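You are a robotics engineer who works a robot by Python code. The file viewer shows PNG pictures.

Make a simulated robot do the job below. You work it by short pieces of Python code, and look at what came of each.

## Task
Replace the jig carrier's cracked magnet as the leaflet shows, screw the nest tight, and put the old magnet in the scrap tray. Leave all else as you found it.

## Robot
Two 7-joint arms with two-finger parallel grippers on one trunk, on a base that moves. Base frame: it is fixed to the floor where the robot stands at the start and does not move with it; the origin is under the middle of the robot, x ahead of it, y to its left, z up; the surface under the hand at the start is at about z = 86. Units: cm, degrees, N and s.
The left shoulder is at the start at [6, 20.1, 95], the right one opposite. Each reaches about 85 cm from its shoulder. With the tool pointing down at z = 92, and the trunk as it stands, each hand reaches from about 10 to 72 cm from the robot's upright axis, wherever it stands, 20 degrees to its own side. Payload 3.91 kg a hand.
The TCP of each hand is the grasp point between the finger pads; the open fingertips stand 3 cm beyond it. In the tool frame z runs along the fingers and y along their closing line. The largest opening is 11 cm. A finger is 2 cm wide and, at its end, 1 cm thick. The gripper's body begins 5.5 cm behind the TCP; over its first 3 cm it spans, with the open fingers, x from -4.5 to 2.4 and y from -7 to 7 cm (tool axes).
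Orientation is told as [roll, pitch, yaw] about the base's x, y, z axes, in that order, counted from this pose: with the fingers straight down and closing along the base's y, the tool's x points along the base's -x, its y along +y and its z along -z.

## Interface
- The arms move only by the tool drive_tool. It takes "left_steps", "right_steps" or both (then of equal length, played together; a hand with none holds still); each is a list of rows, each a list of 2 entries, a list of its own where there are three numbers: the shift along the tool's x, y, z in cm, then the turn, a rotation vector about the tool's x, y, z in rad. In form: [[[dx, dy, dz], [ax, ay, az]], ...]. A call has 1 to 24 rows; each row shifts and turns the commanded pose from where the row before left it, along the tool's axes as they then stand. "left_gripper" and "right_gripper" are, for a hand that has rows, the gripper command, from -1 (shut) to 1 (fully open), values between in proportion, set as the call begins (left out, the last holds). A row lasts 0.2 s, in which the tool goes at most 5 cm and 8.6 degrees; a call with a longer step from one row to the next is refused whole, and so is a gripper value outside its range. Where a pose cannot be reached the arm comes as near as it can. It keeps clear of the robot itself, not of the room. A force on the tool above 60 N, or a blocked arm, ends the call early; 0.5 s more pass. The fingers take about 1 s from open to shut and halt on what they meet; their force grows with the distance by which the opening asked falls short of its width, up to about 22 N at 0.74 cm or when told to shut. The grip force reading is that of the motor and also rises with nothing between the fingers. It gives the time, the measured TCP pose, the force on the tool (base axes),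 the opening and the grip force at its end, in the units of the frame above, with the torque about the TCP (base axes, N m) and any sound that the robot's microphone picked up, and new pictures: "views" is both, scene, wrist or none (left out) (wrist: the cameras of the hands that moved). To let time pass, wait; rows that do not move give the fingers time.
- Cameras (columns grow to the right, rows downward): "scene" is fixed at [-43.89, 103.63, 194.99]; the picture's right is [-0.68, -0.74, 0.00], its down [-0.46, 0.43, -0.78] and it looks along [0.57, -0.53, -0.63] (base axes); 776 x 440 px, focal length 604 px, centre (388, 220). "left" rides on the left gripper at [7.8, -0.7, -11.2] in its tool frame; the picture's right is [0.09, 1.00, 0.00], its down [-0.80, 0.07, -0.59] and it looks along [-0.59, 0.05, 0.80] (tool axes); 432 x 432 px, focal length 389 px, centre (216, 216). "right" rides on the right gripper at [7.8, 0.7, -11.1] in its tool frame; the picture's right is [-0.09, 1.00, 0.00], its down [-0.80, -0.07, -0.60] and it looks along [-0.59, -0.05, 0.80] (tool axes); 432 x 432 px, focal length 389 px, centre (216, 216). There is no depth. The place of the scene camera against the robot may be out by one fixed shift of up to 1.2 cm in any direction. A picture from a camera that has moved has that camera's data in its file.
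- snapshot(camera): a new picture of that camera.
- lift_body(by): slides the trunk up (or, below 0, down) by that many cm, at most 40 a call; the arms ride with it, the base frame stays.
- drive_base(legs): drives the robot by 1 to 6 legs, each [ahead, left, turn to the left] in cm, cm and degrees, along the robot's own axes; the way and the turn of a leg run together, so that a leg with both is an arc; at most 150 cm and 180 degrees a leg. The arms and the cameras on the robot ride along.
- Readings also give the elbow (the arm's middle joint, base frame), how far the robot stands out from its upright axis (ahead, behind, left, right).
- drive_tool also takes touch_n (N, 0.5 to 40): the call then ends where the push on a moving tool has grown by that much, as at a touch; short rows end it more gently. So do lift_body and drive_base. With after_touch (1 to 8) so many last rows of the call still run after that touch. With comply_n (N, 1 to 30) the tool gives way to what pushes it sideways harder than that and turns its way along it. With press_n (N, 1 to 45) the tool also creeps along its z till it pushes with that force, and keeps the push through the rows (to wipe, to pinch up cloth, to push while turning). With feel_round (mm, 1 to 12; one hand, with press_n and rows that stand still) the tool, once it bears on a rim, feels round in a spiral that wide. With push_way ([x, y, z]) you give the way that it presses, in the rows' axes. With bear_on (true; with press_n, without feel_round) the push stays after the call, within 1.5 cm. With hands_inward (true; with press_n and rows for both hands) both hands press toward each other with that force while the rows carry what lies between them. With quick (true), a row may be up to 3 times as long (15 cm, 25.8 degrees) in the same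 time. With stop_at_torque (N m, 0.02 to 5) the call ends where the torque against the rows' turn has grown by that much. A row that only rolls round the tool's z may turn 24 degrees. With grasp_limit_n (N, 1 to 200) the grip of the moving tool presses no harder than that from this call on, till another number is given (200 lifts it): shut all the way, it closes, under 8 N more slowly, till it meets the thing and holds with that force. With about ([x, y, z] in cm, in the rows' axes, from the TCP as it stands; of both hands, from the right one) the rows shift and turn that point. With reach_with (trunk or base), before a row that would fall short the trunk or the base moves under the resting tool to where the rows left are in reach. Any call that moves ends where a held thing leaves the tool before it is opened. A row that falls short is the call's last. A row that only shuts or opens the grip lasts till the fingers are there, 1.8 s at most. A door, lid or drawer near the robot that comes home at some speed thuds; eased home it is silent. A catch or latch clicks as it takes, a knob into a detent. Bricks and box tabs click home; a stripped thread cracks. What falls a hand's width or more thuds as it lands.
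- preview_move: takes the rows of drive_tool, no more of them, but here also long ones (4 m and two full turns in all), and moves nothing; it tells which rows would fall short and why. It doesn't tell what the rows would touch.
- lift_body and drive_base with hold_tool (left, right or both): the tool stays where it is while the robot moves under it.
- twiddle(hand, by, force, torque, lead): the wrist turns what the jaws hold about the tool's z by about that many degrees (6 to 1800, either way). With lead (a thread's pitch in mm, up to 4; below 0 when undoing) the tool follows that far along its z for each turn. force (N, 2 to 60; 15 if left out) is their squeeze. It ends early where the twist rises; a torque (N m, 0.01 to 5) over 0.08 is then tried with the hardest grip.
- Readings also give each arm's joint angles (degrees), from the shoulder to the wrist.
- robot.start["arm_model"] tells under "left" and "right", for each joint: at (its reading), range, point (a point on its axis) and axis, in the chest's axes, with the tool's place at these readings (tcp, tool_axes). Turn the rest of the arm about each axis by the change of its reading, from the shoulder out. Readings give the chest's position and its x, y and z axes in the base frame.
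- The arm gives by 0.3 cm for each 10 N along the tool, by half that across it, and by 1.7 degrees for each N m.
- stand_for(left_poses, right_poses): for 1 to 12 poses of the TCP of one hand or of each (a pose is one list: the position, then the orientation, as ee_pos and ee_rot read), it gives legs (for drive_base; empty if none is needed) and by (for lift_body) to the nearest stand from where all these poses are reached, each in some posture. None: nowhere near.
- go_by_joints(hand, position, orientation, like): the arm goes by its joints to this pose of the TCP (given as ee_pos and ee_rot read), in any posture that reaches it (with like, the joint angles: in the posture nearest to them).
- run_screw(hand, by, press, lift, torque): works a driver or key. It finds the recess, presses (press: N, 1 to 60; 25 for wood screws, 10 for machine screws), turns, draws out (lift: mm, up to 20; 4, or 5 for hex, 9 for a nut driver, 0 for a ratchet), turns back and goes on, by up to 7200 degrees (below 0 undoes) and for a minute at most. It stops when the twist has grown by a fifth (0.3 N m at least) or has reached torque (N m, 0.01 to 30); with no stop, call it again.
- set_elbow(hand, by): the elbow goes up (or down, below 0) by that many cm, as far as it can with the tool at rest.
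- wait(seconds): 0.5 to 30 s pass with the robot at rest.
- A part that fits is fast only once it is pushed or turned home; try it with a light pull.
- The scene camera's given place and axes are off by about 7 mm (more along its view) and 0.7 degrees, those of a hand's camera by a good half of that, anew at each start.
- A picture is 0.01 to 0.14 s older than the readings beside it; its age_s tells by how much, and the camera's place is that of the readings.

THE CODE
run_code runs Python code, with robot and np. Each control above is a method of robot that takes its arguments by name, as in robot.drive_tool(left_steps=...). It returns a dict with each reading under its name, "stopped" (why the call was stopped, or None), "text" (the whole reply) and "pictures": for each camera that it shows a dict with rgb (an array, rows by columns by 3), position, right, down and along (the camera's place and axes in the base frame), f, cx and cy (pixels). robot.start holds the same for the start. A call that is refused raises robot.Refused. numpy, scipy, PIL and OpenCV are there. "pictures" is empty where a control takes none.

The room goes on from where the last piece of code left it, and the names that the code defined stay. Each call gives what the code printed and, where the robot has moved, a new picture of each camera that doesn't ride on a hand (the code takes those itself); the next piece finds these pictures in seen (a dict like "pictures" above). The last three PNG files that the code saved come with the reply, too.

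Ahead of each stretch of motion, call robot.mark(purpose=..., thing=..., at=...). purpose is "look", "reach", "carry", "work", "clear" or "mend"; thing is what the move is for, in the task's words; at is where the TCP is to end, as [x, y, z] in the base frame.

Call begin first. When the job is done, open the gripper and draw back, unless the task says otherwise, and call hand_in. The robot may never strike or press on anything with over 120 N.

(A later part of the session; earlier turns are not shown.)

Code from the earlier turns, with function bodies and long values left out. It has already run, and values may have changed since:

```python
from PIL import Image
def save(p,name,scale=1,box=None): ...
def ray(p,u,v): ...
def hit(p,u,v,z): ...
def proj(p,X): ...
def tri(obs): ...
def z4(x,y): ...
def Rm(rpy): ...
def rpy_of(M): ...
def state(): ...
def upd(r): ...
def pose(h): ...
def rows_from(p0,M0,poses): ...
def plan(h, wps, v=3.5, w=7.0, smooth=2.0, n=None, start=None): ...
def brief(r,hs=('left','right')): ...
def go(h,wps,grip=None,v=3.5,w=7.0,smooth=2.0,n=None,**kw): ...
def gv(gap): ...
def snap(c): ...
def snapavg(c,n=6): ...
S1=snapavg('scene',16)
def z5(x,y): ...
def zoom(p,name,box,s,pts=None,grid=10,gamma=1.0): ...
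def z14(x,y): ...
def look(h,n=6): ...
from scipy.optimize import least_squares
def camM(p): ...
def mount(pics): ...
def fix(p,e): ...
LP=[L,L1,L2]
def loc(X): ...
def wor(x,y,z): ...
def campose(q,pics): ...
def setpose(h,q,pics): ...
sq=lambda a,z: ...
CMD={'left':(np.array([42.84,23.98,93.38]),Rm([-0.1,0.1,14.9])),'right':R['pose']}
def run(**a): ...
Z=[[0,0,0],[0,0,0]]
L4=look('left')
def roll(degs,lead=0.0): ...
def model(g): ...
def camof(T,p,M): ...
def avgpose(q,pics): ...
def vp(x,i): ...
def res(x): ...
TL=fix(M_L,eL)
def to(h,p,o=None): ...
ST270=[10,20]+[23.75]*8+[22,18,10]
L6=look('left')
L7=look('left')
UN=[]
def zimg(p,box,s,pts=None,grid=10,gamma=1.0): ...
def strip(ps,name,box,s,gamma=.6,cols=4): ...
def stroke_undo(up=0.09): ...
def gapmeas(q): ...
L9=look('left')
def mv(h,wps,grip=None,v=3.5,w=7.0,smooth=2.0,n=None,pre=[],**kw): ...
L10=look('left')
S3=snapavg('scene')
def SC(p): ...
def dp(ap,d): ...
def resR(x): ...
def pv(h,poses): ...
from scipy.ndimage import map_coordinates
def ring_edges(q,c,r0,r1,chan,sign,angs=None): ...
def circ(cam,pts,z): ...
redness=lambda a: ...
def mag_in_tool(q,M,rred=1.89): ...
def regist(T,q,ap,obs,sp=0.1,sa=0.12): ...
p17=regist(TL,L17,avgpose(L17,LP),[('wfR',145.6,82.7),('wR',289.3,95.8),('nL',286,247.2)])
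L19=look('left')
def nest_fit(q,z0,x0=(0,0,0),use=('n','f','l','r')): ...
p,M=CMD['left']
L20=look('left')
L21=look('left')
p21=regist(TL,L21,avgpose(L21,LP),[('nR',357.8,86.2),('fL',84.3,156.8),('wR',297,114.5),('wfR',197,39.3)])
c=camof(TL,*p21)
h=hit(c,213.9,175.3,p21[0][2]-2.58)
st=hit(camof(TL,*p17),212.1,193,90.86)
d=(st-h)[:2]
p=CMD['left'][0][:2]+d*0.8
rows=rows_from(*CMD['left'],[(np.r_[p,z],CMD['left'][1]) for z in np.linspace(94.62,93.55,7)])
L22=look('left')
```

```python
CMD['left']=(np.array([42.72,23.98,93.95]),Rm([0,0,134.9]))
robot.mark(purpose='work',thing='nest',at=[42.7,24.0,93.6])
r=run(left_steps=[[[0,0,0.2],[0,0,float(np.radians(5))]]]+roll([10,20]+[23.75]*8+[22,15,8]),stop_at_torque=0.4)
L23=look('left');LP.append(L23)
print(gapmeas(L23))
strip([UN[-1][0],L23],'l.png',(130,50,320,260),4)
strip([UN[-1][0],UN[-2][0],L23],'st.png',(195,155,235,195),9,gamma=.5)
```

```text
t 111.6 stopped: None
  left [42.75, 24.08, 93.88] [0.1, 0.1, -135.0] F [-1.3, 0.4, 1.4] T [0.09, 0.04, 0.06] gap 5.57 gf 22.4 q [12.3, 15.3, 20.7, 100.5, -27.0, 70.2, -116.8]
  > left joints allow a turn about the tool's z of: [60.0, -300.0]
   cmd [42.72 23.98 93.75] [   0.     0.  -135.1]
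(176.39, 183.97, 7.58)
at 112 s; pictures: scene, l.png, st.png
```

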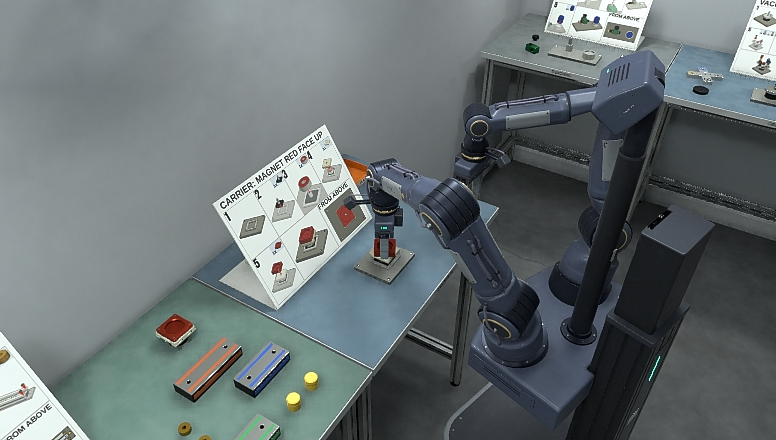

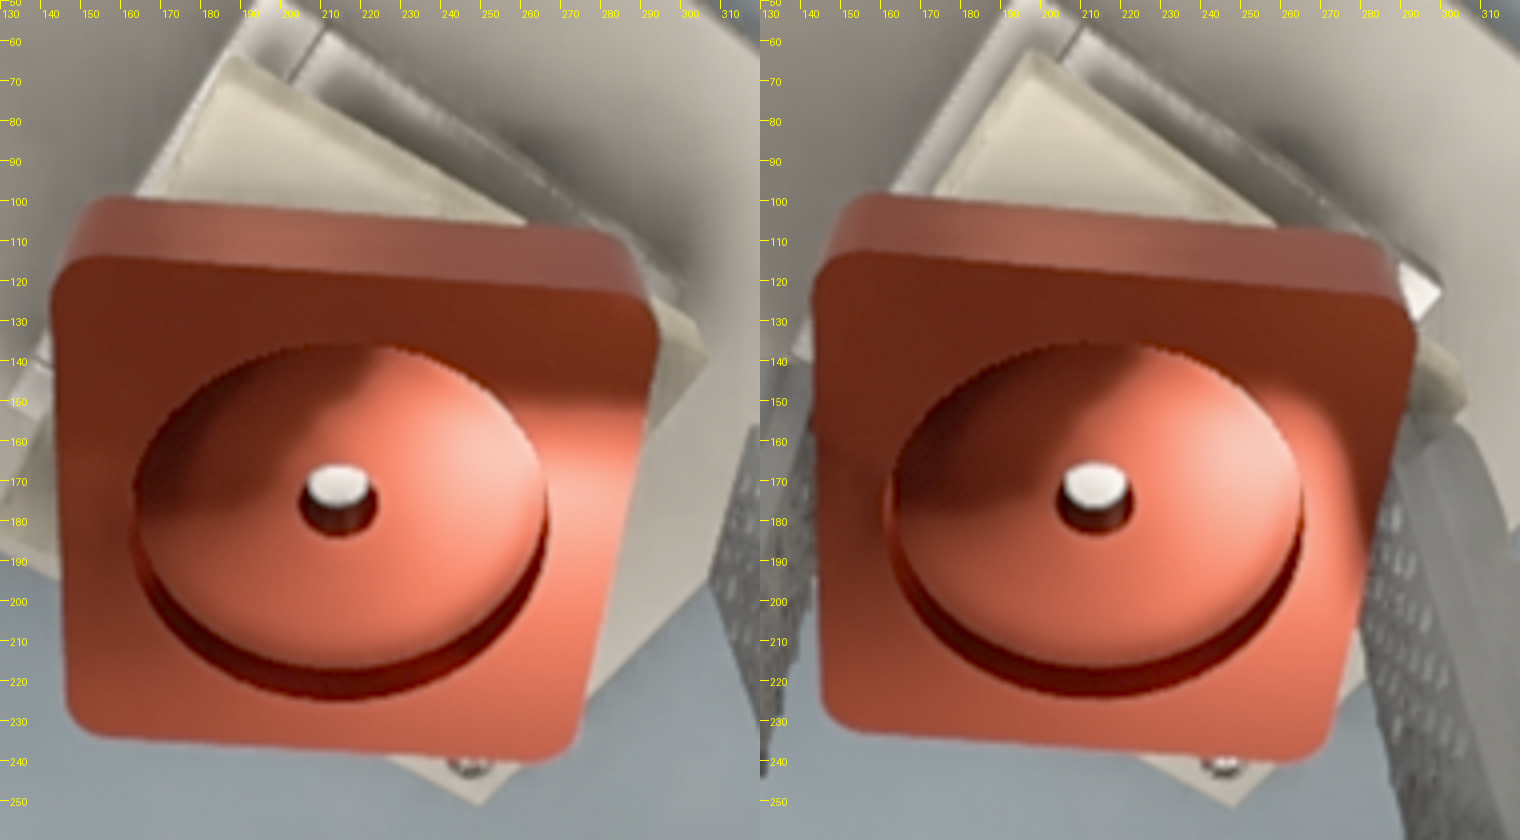

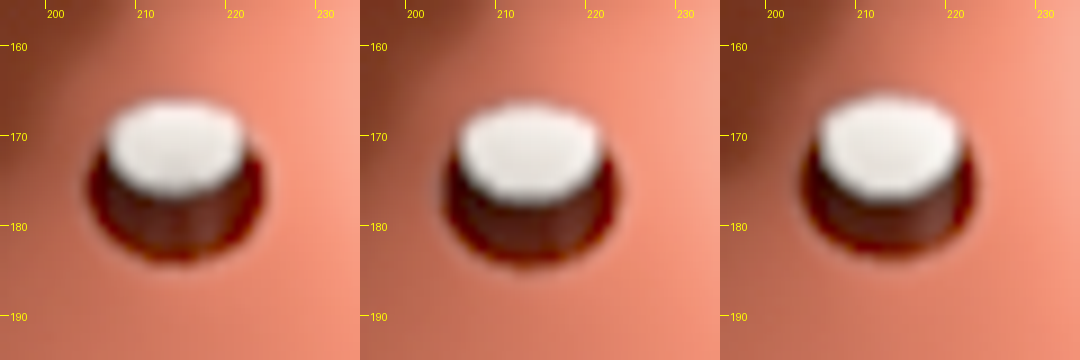

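```python
DO=[]
def back():
    return run(left_steps=[Z]+roll([-d for d in ST270]),left_gripper=gv(8.4))
for k in range(2):
    r=back()
    if r['stopped']: break
    a=look('left')
    r=run(left_steps=[Z],left_gripper=-1)
    if abs(r['left_finger_gap']-5.57)>.12: break
    r=run(left_steps=[[[0,0,0.08],[0,0,float(np.radians(5))]]]+roll([10,20]+[23.75]*8+[22,15,8]),stop_at_torque=0.3)
    b=look('left');DO.append((a,b));print('GAP',gapmeas(a),gapmeas(b))
    if r['stopped']: break
strip([L6,b],'l.png',(130,50,320,260),4)
strip([L23]+[d[1] for d in DO]+[L6],'st.png',(195,155,235,195),9,gamma=.5)
```

```text
t 115.4 stopped: None
  left [42.76, 24.01, 93.66] [0.0, 0.0, 135.0] F [-0.1, 0.0, 0.0] T [0.03, 0.0, 0.0] gap 8.41 gf 0.1 q [-14.8, 14.8, -11.9, 100.8, -18.6, 66.8, 146.0]
  > left joints allow a turn about the tool's z of: [330.0, -30.0]
   cmd [42.72 23.98 93.75] [  0.    0.  134.9]
t 116.7 stopped: None
  left [42.61, 23.99, 93.62] [0.1, 0.0, 135.0] F [-0.6, 1.7, 2.2] T [-0.07, 0.07, -0.02] gap 5.6 gf 22.2 q [-14.7, 14.8, -11.9, 100.8, -18.5, 67.0, 145.9]
  > left joints allow a turn about the tool's z of: [330.0, -30.0]
   cmd [42.72 23.98 93.75] [  0.    0.  134.9]
t 119.9 stopped: None
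  left [42.72, 23.93, 93.54] [-0.1, -0.1, -135.1] F [-1.0, 0.5, -0.3] T [-0.01, 0.03, 0.01] gap 5.6 gf 22.1 q [12.4, 15.5, 20.8, 100.8, -27.1, 69.9, -116.8]
  > left joints allow a turn about the tool's z of: [60.0, -300.0]
   cmd [42.72 23.98 93.67] [   0.     0.  -135.1]
GAP (179.18, 187.1, 7.92) (178.41, 185.17, 6.75)
t 123.5 stopped: None
  left [42.73, 23.89, 93.49] [0.1, 0.2, 135.0] F [0.2, -0.7, 0.1] T [-0.01, -0.03, 0.0] gap 8.38 gf 0.1 q [-14.7, 14.8, -12.0, 101.0, -18.4, 66.6, 145.7]
  > left joints allow a turn about the tool's z of: [330.0, -30.0]
   cmd [42.72 23.98 93.67] [  0.    0.  134.9]
t 124.9 stopped: None
  left [42.74, 23.94, 93.54] [0.1, 0.1, 135.0] F [-1.7, 0.5, 0.2] T [0.01, 0.0, -0.01] gap 5.57 gf 21.5 q [-14.8, 14.8, -12.0, 100.8, -18.4, 66.7, 145.7]
  > left joints allow a turn about the tool's z of: [330.0, -30.0]
   cmd [42.72 23.98 93.67] [  0.    0.  134.9]
t 128.1 stopped: None
  left [42.76, 23.93, 93.56] [0.0, 0.0, -135.2] F [-1.3, -0.1, -0.3] T [0.02, -0.03, 0.05] gap 5.57 gf 22.5 q [12.3, 15.5, 20.6, 100.9, -27.2, 69.7, -116.7]
  > left joints allow a turn about the tool's z of: [60.0, -300.0]
   cmd [42.72 23.98 93.59] [   0.     0.  -135.1]
GAP (180.75, 187.2, 6.45) (180.79, 186.16, 5.36)
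at 128 s; pictures: scene, l.png, st.png
```

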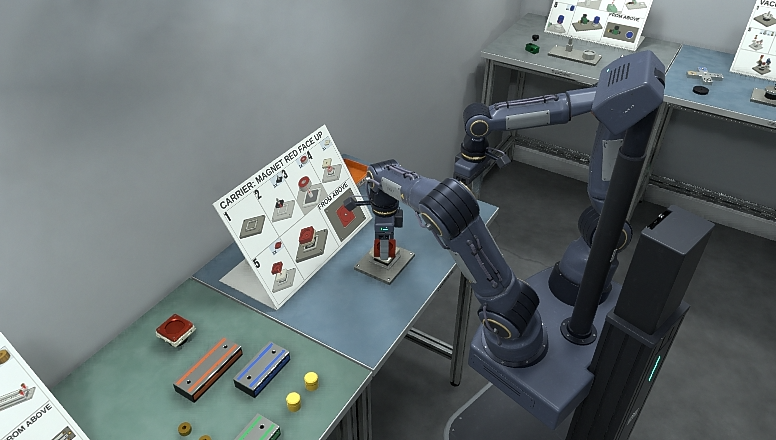

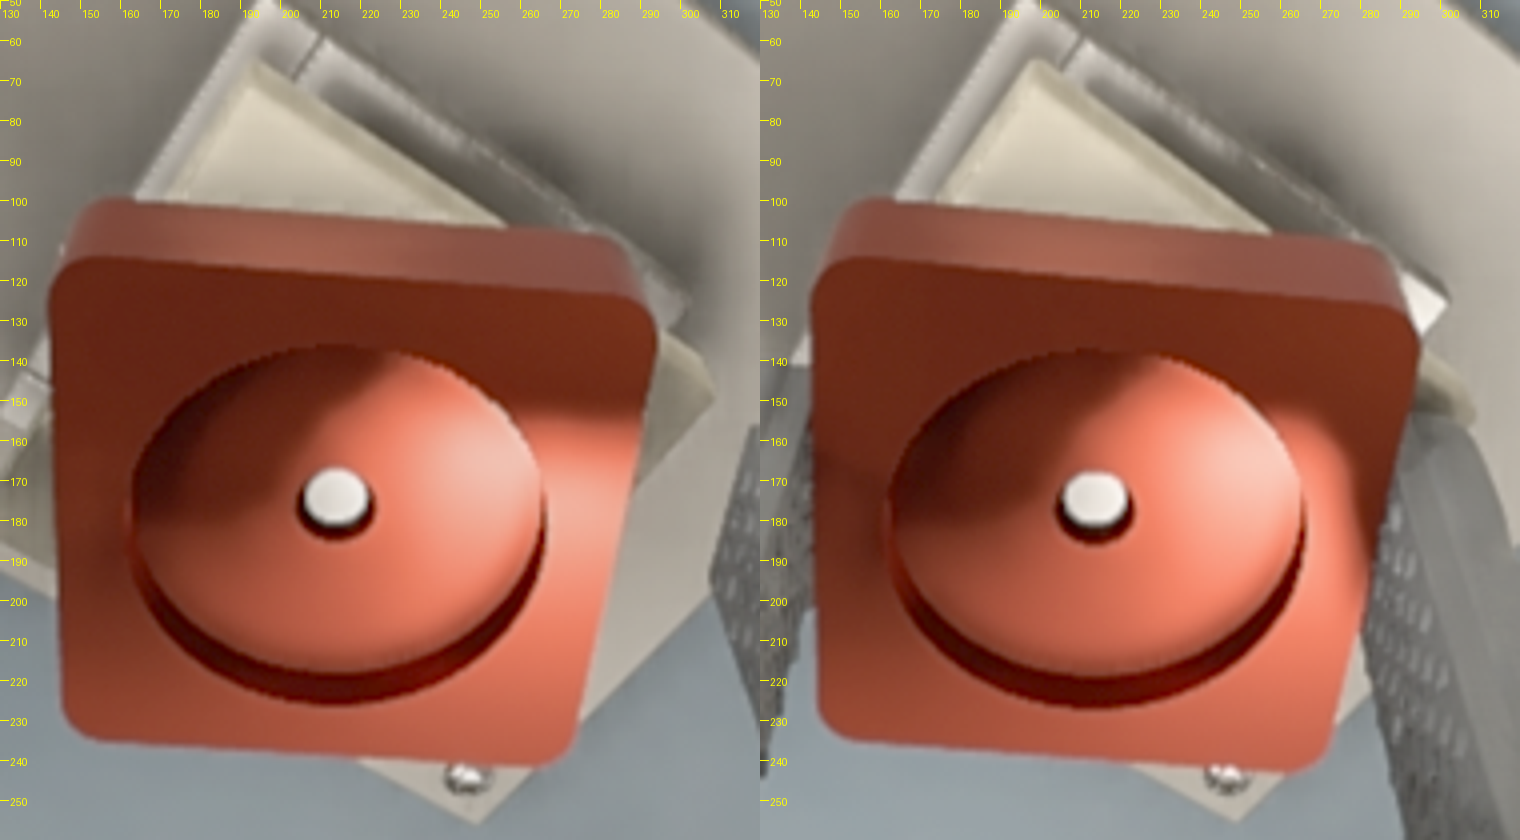

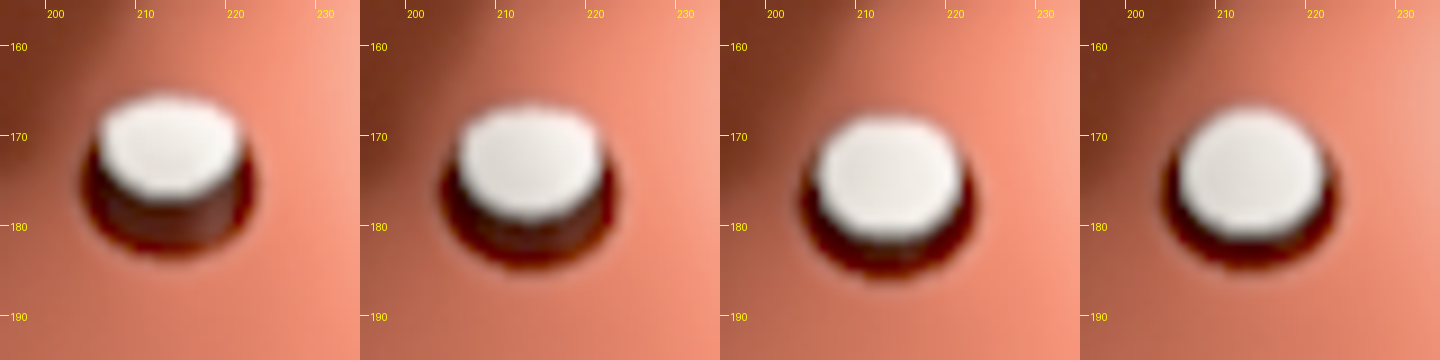

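```python
r=back()
a=look('left')
r=run(left_steps=[Z],left_gripper=-1)
if abs(r['left_finger_gap']-5.57)<.12:
    r=run(left_steps=[[[0,0,0.04],[0,0,float(np.radians(5))]]]+roll([15]+[20]*6+[15]+[11]*15),stop_at_torque=0.25)
b=look('left');DO.append((a,b));print('GAP',gapmeas(a),gapmeas(b))
zoom(b,'l.png',(60,30,380,270),4,gamma=.7)
```

```text
t 131.7 stopped: None
  left [42.78, 23.9, 93.56] [0.0, 0.2, 134.9] F [0.9, 0.5, -0.5] T [-0.02, 0.0, -0.01] gap 8.38 gf 0.0 q [-14.7, 14.9, -12.0, 100.9, -18.4, 66.5, 145.5]
  > left joints allow a turn about the tool's z of: [330.0, -30.0]
   cmd [42.72 23.98 93.59] [  0.    0.  134.9]
t 133.1 stopped: None
  left [42.76, 23.88, 93.6] [-0.2, 0.1, 135.0] F [0.7, -1.5, 2.1] T [0.0, -0.05, 0.04] gap 5.56 gf 22.1 q [-14.8, 14.7, -12.0, 101.1, -18.6, 66.4, 145.8]
  > left joints allow a turn about the tool's z of: [330.0, -30.0]
   cmd [42.72 23.98 93.59] [  0.    0.  134.9]
t 138.1 stopped: stopped in row 23 (left hand): the torque grew by the amount asked; the commanded pose is now the measured one
  left [42.78, 23.92, 93.51] [-0.2, 0.1, -157.5] F [-1.5, 1.7, 0.1] T [0.03, 0.0, -0.4] gap 5.56 gf 22.6 q [14.6, 15.8, 23.5, 100.9, -28.2, 70.0, -138.1]
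  > left joints allow a turn about the tool's z of: [40.0, -320.0]
  > stopped in row 23 (left hand): the torque grew by the amount asked; the commanded pose is now the measured one
   cmd [42.78 23.92 93.51] [  -0.2    0.1 -157.5]
GAP (181.2, 186.72, 5.52) (181.98, 186.08, 4.1)
at 138 s; pictures: scene, l.png
```

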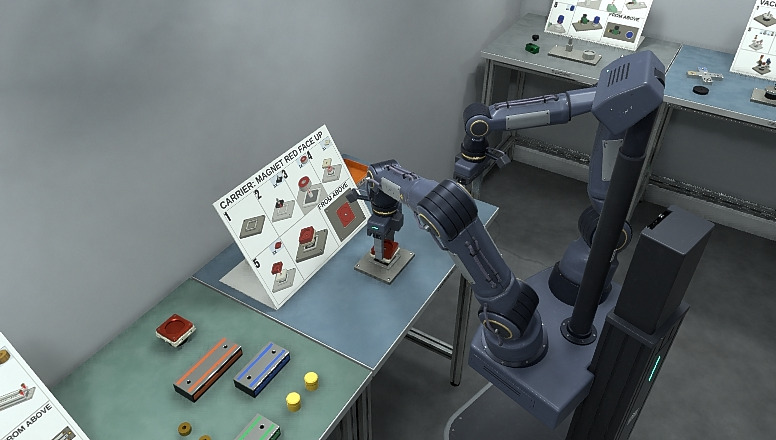

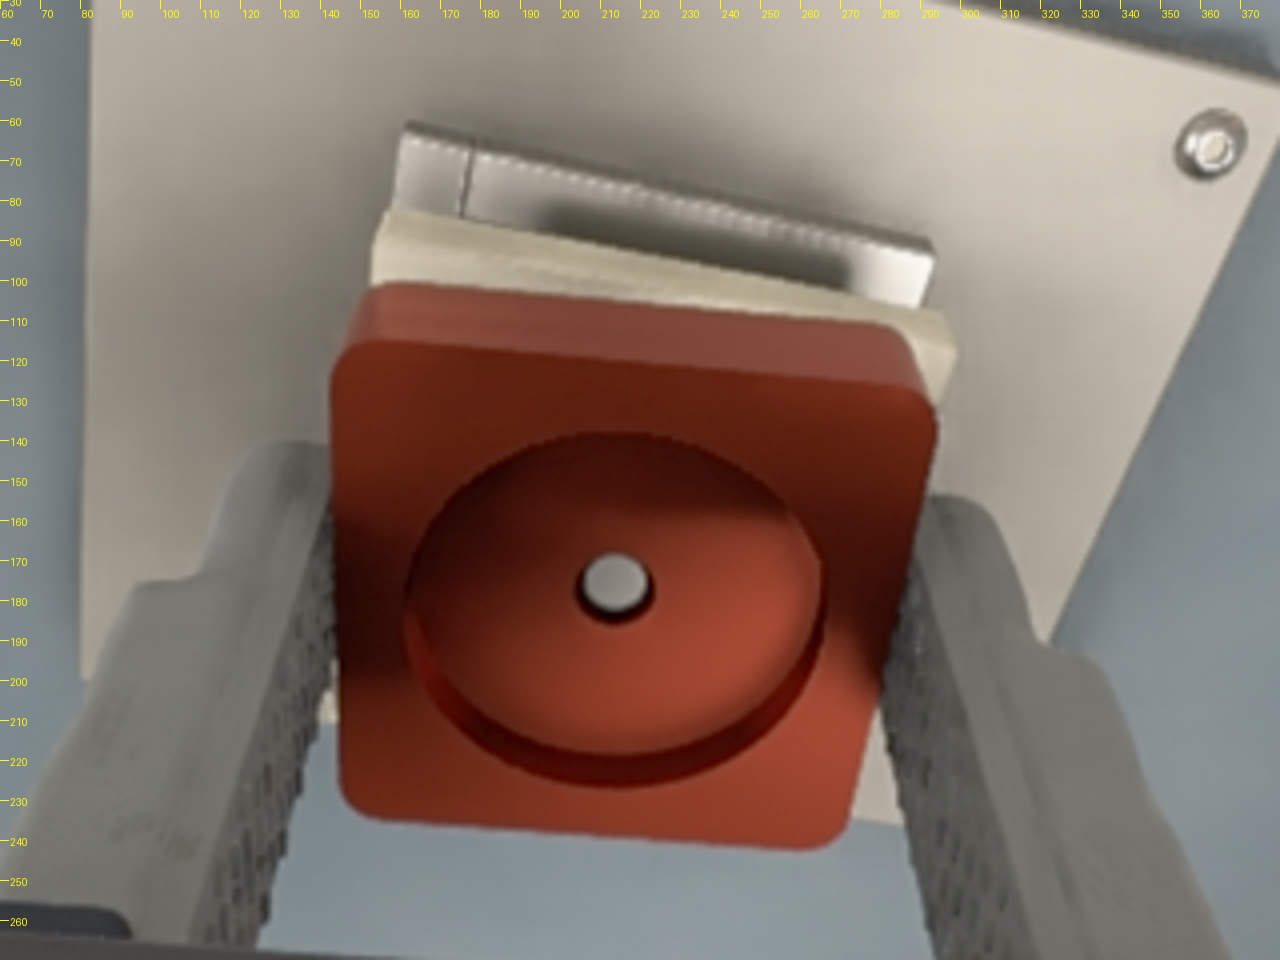

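```python
r=run(left_steps=roll([1.25]*6),stop_at_torque=1.1)
b=look('left');print('GAP',gapmeas(b),nest_fit(b,1.9))
zoom(b,'l.png',(60,30,380,270),4,gamma=.7)
```

```text
t 139.6 stopped: None
  left [42.76, 23.93, 93.51] [0.0, 0.2, -162.3] F [1.9, -1.9, 0.7] T [-0.01, 0.01, 0.74] gap 5.56 gf 22.8 q [15.3, 15.7, 24.1, 101.1, -28.2, 69.8, -143.0]
  > left joints allow a turn about the tool's z of: [30.0, -330.0]
   cmd [42.78 23.92 93.51] [  -0.21    0.07 -165.  ]
GAP (182.03, 186.18, 4.15) [-0.25  0.02  2.01  0.04]
at 140 s; pictures: scene, l.png
```

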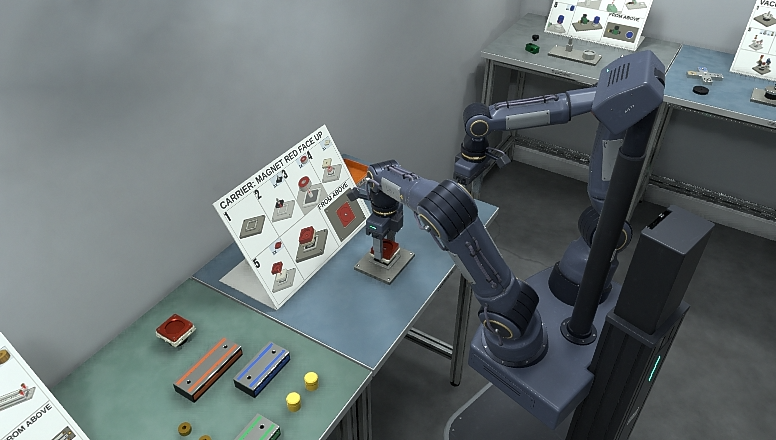

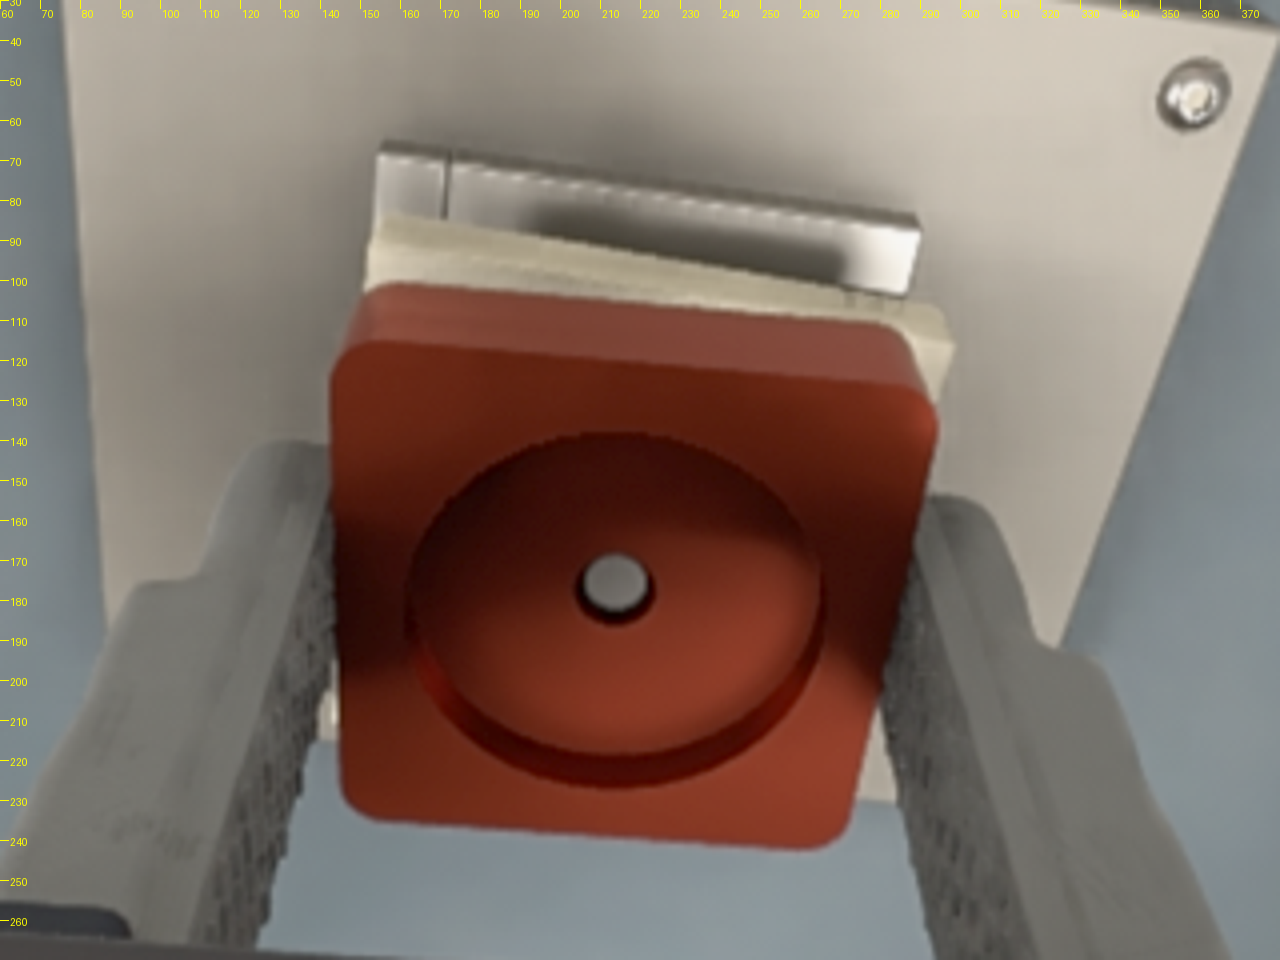

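```python
b0=b
r=run(left_steps=roll([0.5]*3))
b=look('left');print('GAP',gapmeas(b),nest_fit(b,1.9))
strip([b0,b],'l.png',(130,50,320,260),4)
```

```text
t 140.3 stopped: None
  left [42.76, 23.93, 93.51] [0.1, 0.2, -163.6] F [1.3, -2.3, -0.2] T [0.01, -0.01, 0.79] gap 5.56 gf 21.7 q [15.5, 15.6, 24.3, 101.2, -28.1, 69.7, -144.5]
  > left joints allow a turn about the tool's z of: [30.0, -330.0]
   cmd [42.78 23.92 93.51] [  -0.21    0.07 -166.5 ]
GAP (181.93, 186.11, 4.19) [-0.25  0.02  2.   -0.25]
at 140 s; pictures: scene, l.png
```

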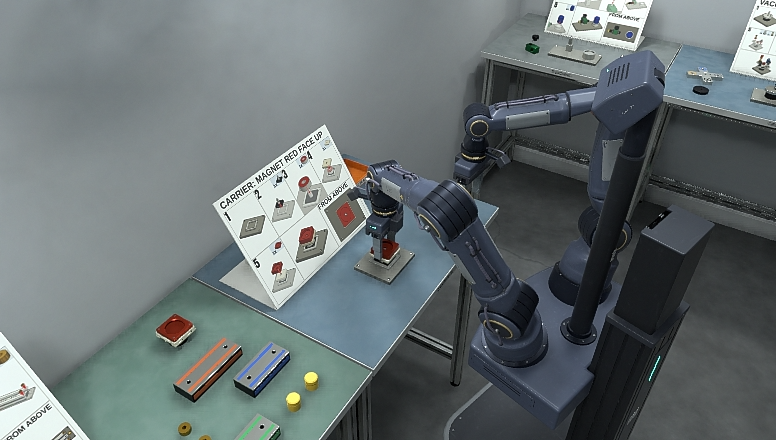

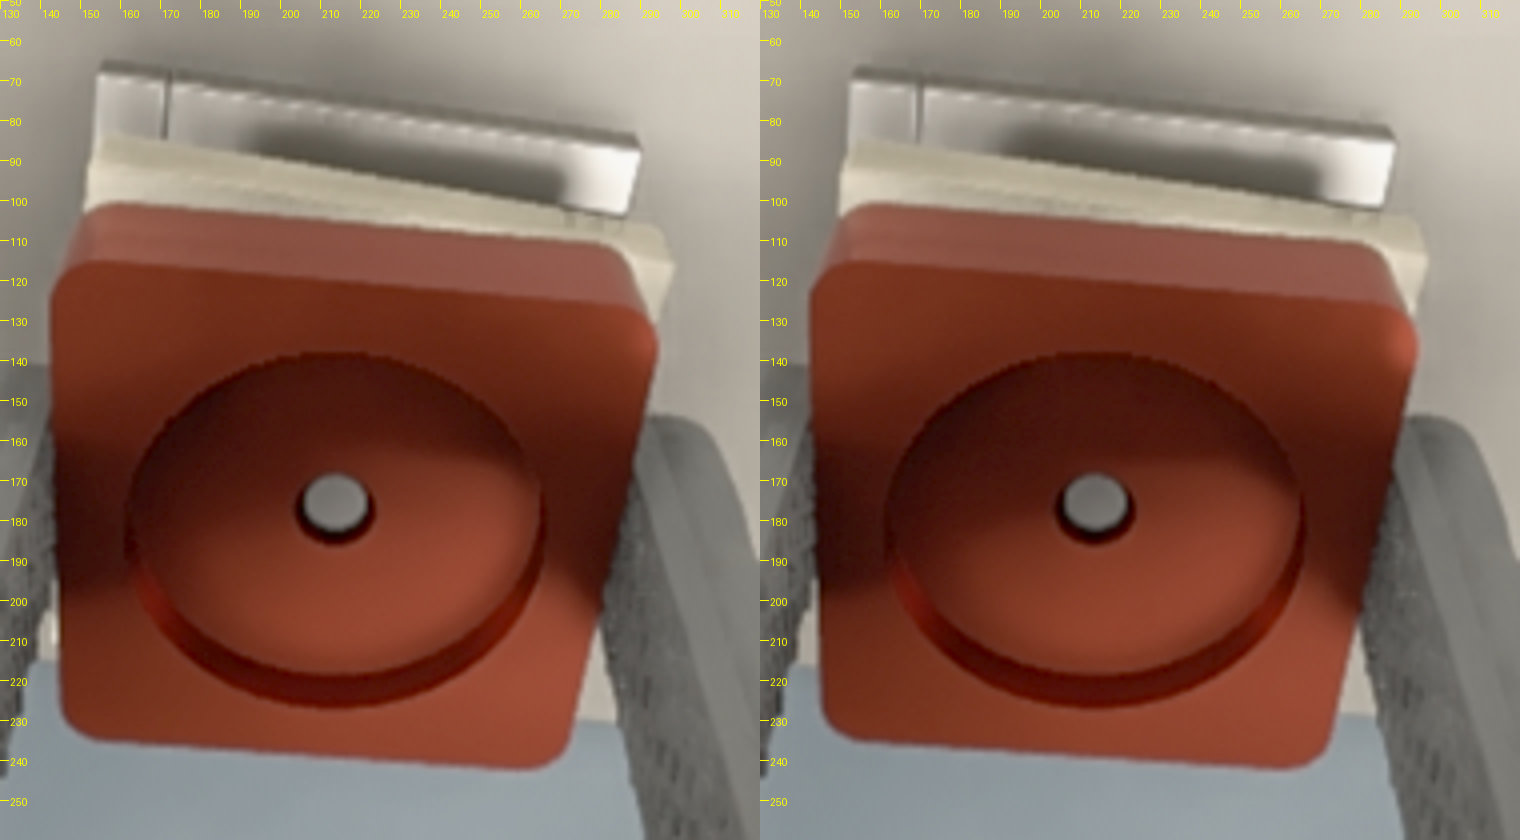

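```python
b0=b
r=run(left_steps=roll([0.8]*4),stop_at_torque=0.3)
b=look('left');print('GAP',gapmeas(b),nest_fit(b,1.9))
strip([L4,b],'l.png',(130,50,320,260),4)
```

```text
t 141.2 stopped: None
  left [42.79, 23.93, 93.51] [-0.1, 0.1, -166.6] F [1.0, 1.2, 1.1] T [0.03, -0.07, 0.93] gap 5.64 gf 22.8 q [15.6, 15.9, 24.7, 101.0, -28.5, 70.0, -147.0]
  > left joints allow a turn about the tool's z of: [30.0, -330.0]
   cmd [42.78 23.92 93.51] [  -0.22    0.06 -169.7 ]
GAP (182.29, 186.74, 4.45) [-0.27  0.02  2.01 -1.56]
at 141 s; pictures: scene, l.png
```

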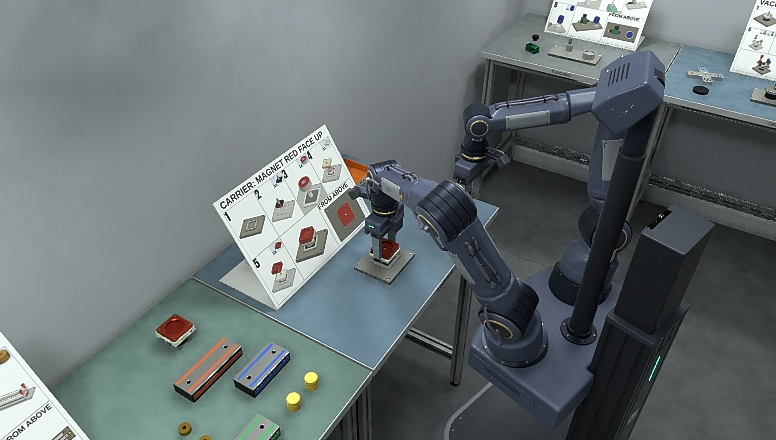

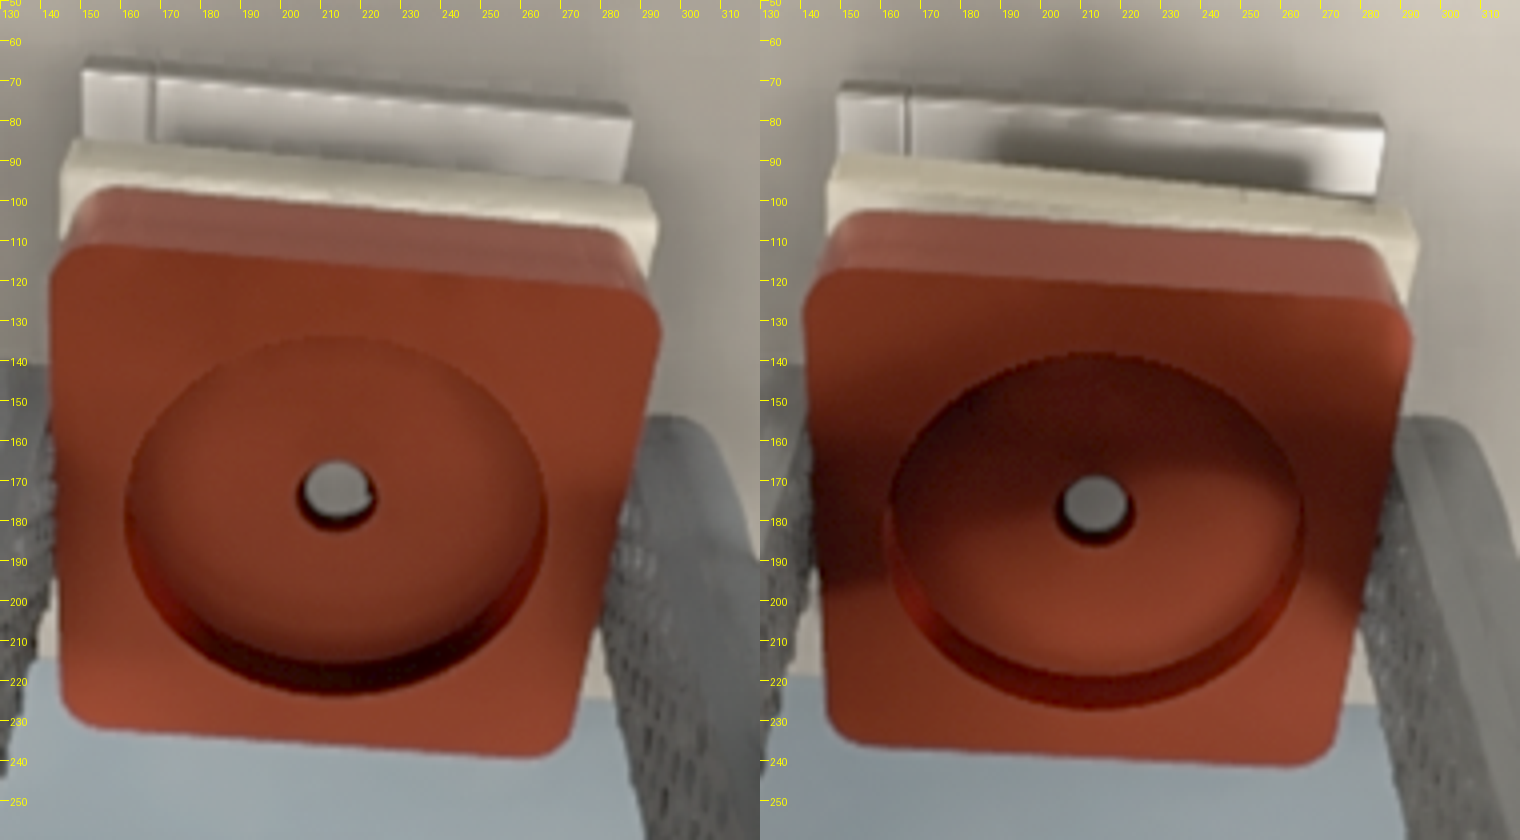

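```python
robot.mark(purpose='clear',thing='nest',at=[33,48,101])
r=run(left_steps=[Z],left_gripper=gv(9))
Lf=look('left')
r=mv('left',[([42.75,23.95,101],None),([33,48,101],[0,0,-150])],v=3.8,smooth=2.5)
Sf=snapavg('scene',10)
zoom(Lf,'l.png',(60,30,380,270),3,gamma=.7)
strip([S1,Sf],'s.png',(348,225,420,290),10,gamma=1)
d=np.abs(Sf['rgb'].astype(float)-S1['rgb'].astype(float)).max(2)
c=Image.new('RGB',(776,880));c.paste(Image.fromarray(Sf['rgb']),(0,0));c.paste(Image.fromarray(np.clip(d*3,0,255).astype(np.uint8)),(0,440));c.resize((1164,1320)).save('d.png')
```

```text
t 142.2 stopped: None
  left [42.84, 23.92, 93.53] [-0.1, 0.2, -168.7] F [0.2, 0.8, 0.8] T [-0.02, 0.03, 0.02] gap 9.04 gf 0.0 q [15.8, 16.0, 25.0, 100.9, -28.5, 70.1, -149.1]
  > left joints allow a turn about the tool's z of: [30.0, -330.0]
   cmd [42.78 23.92 93.51] [  -0.22    0.06 -169.7 ]
t 146.7 stopped: None
  left [32.68, 47.78, 100.96] [0.3, 0.1, -149.0] F [0.4, 0.2, -0.5] T [-0.02, -0.01, -0.03] gap 9.04 gf 0.0 q [107.4, 26.0, 104.4, 88.7, -45.3, 95.1, -156.1]
  > left joints allow a turn about the tool's z of: [30.0, -360.0]
   cmd [ 33.  48. 101.] [   0.    0. -150.]
at 147 s; pictures: scene, l.png, s.png, d.png
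```

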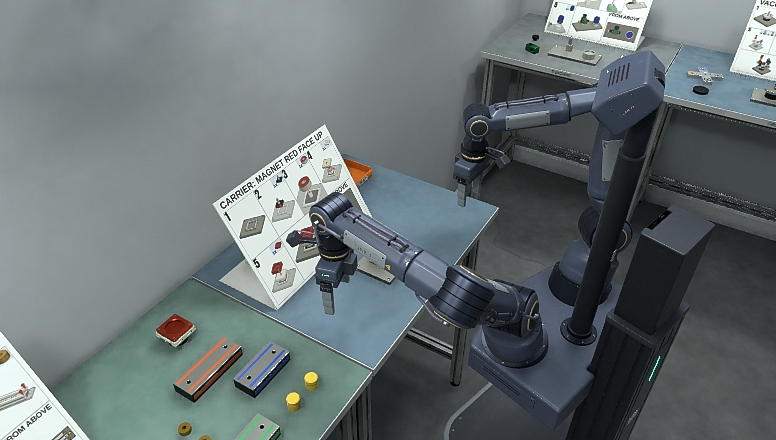

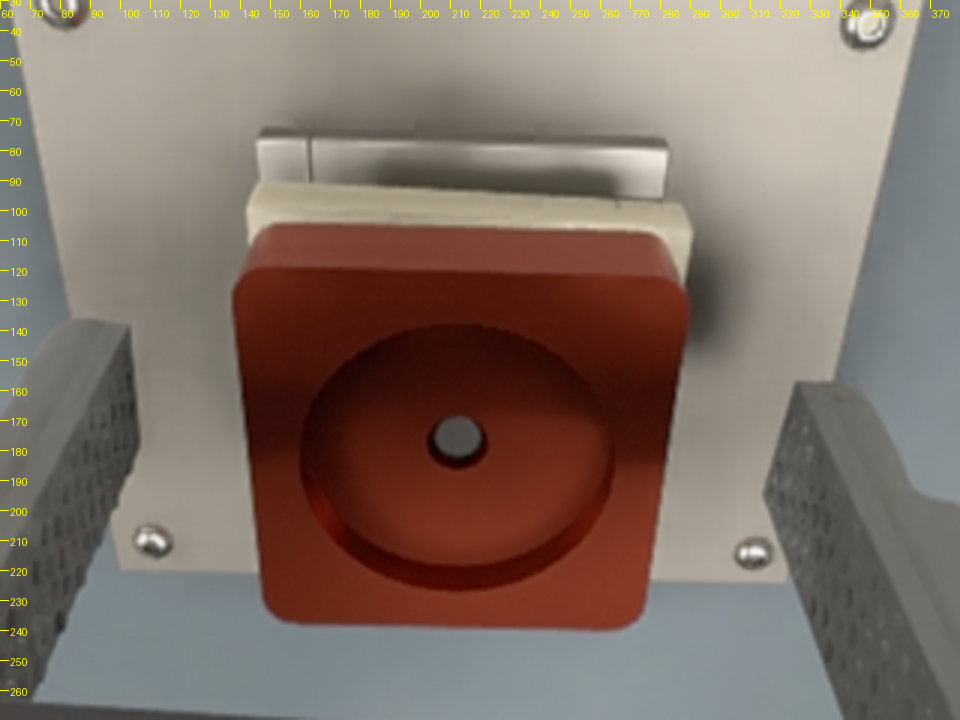

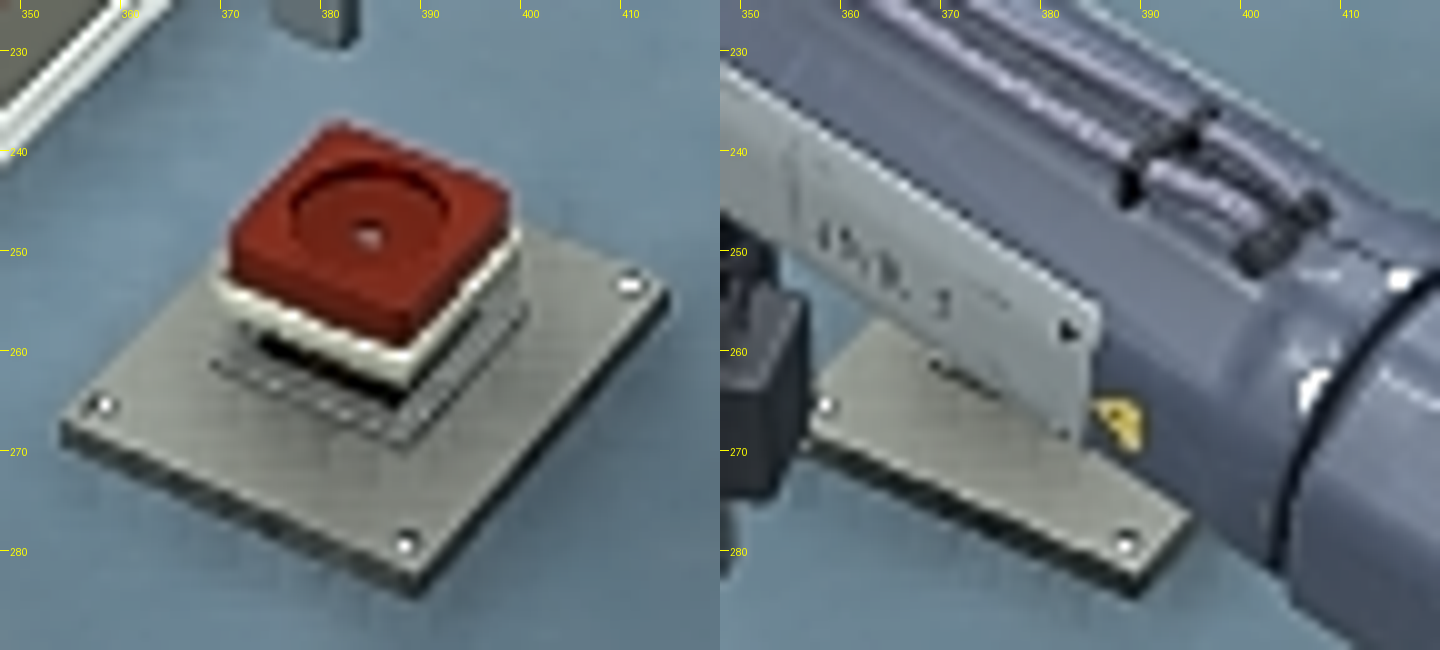

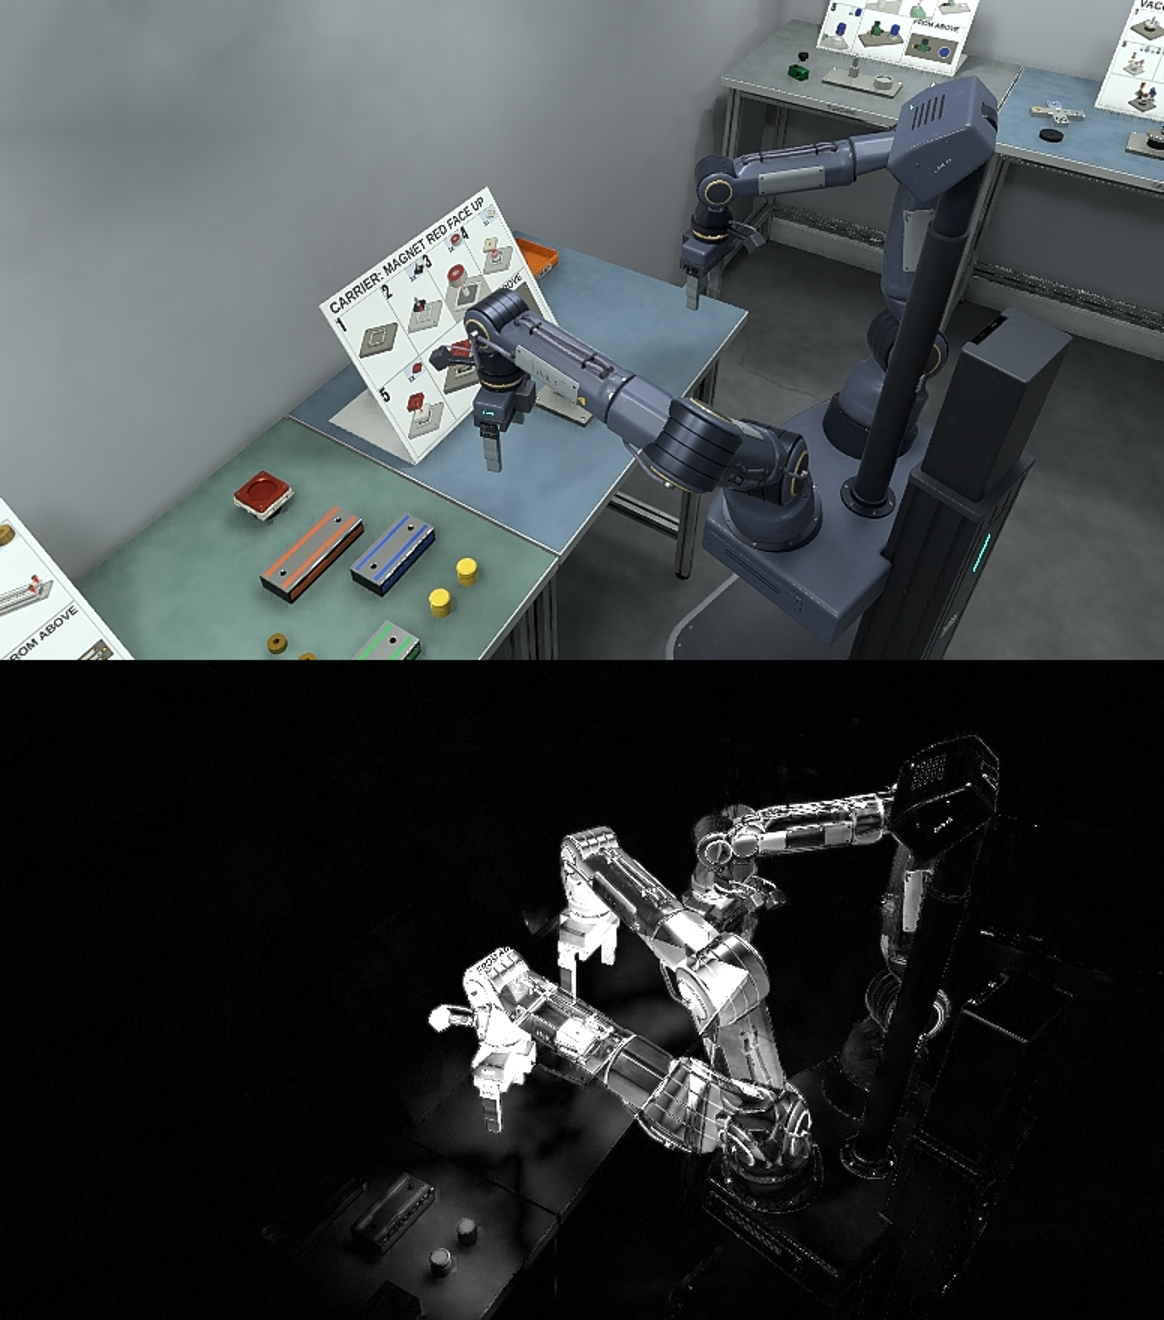

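```python
strip([snapavg('left'),snapavg('right')],'h.png',(0,0,432,290),2,gamma=1)
strip([S3,Sf],'s.png',(330,145,410,205),9,gamma=1)
```

```text
at 147 s; pictures: h.png, s.png
```

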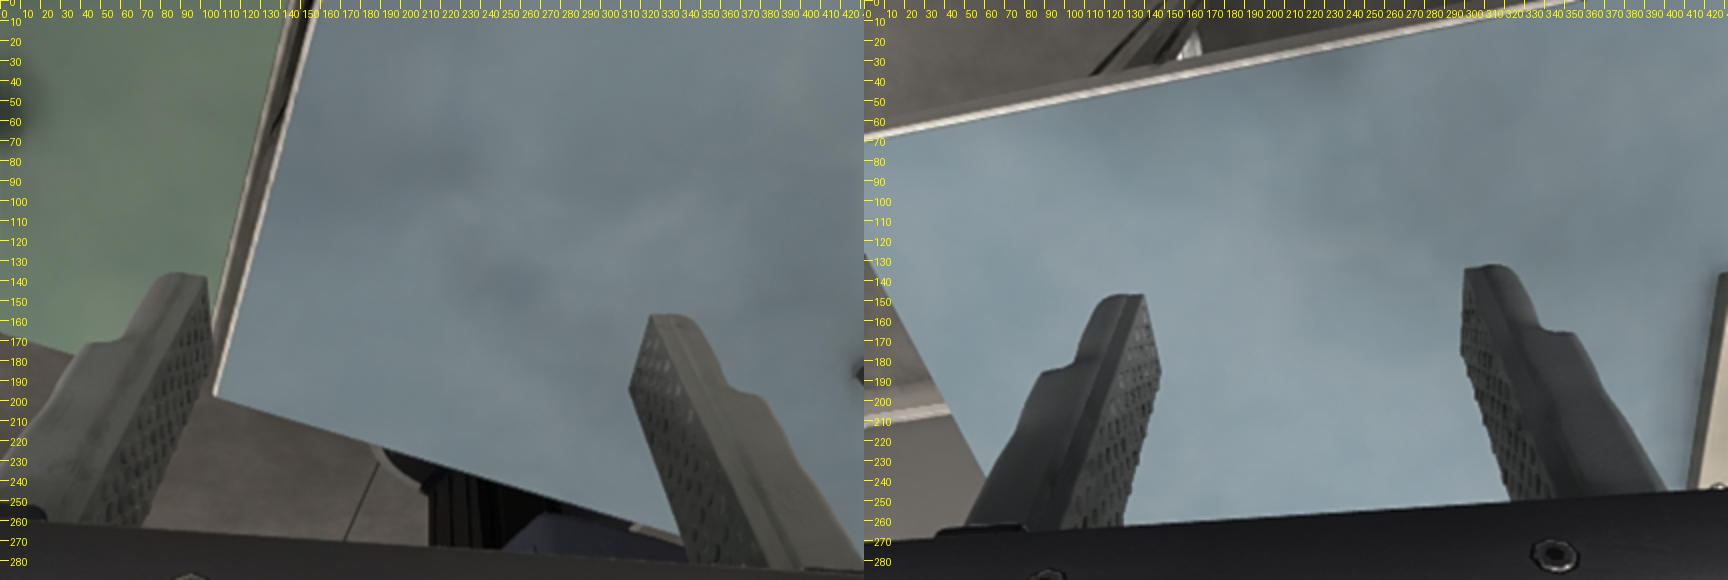

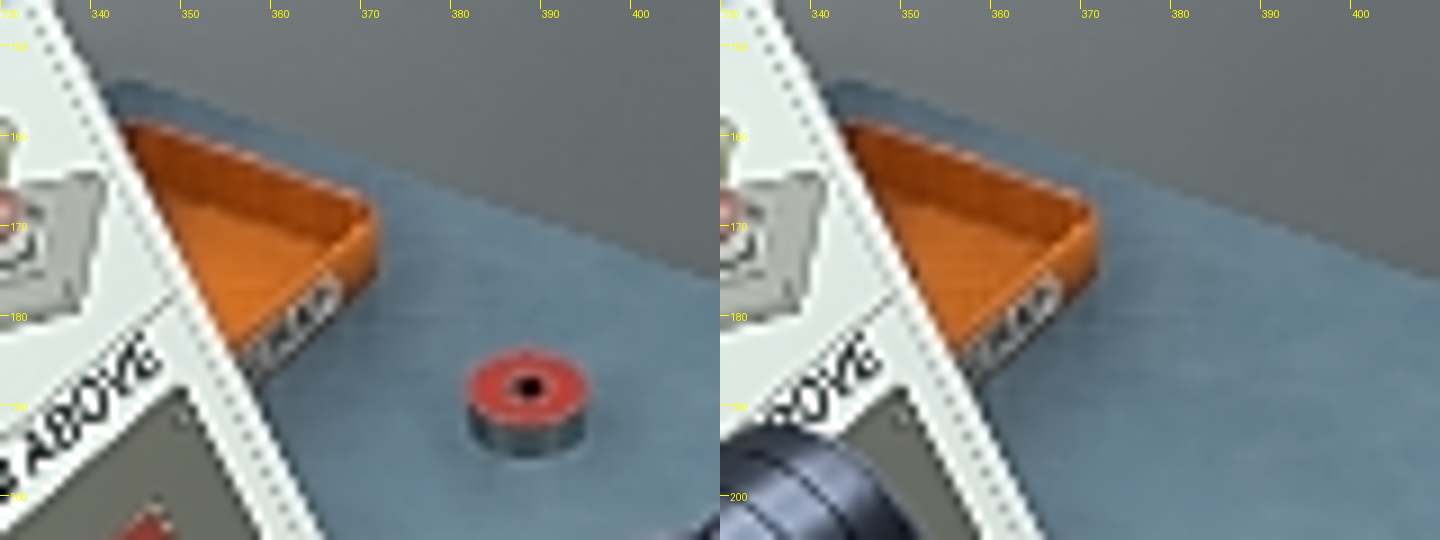

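Request:
hand_in()

```text
Handed in.
```

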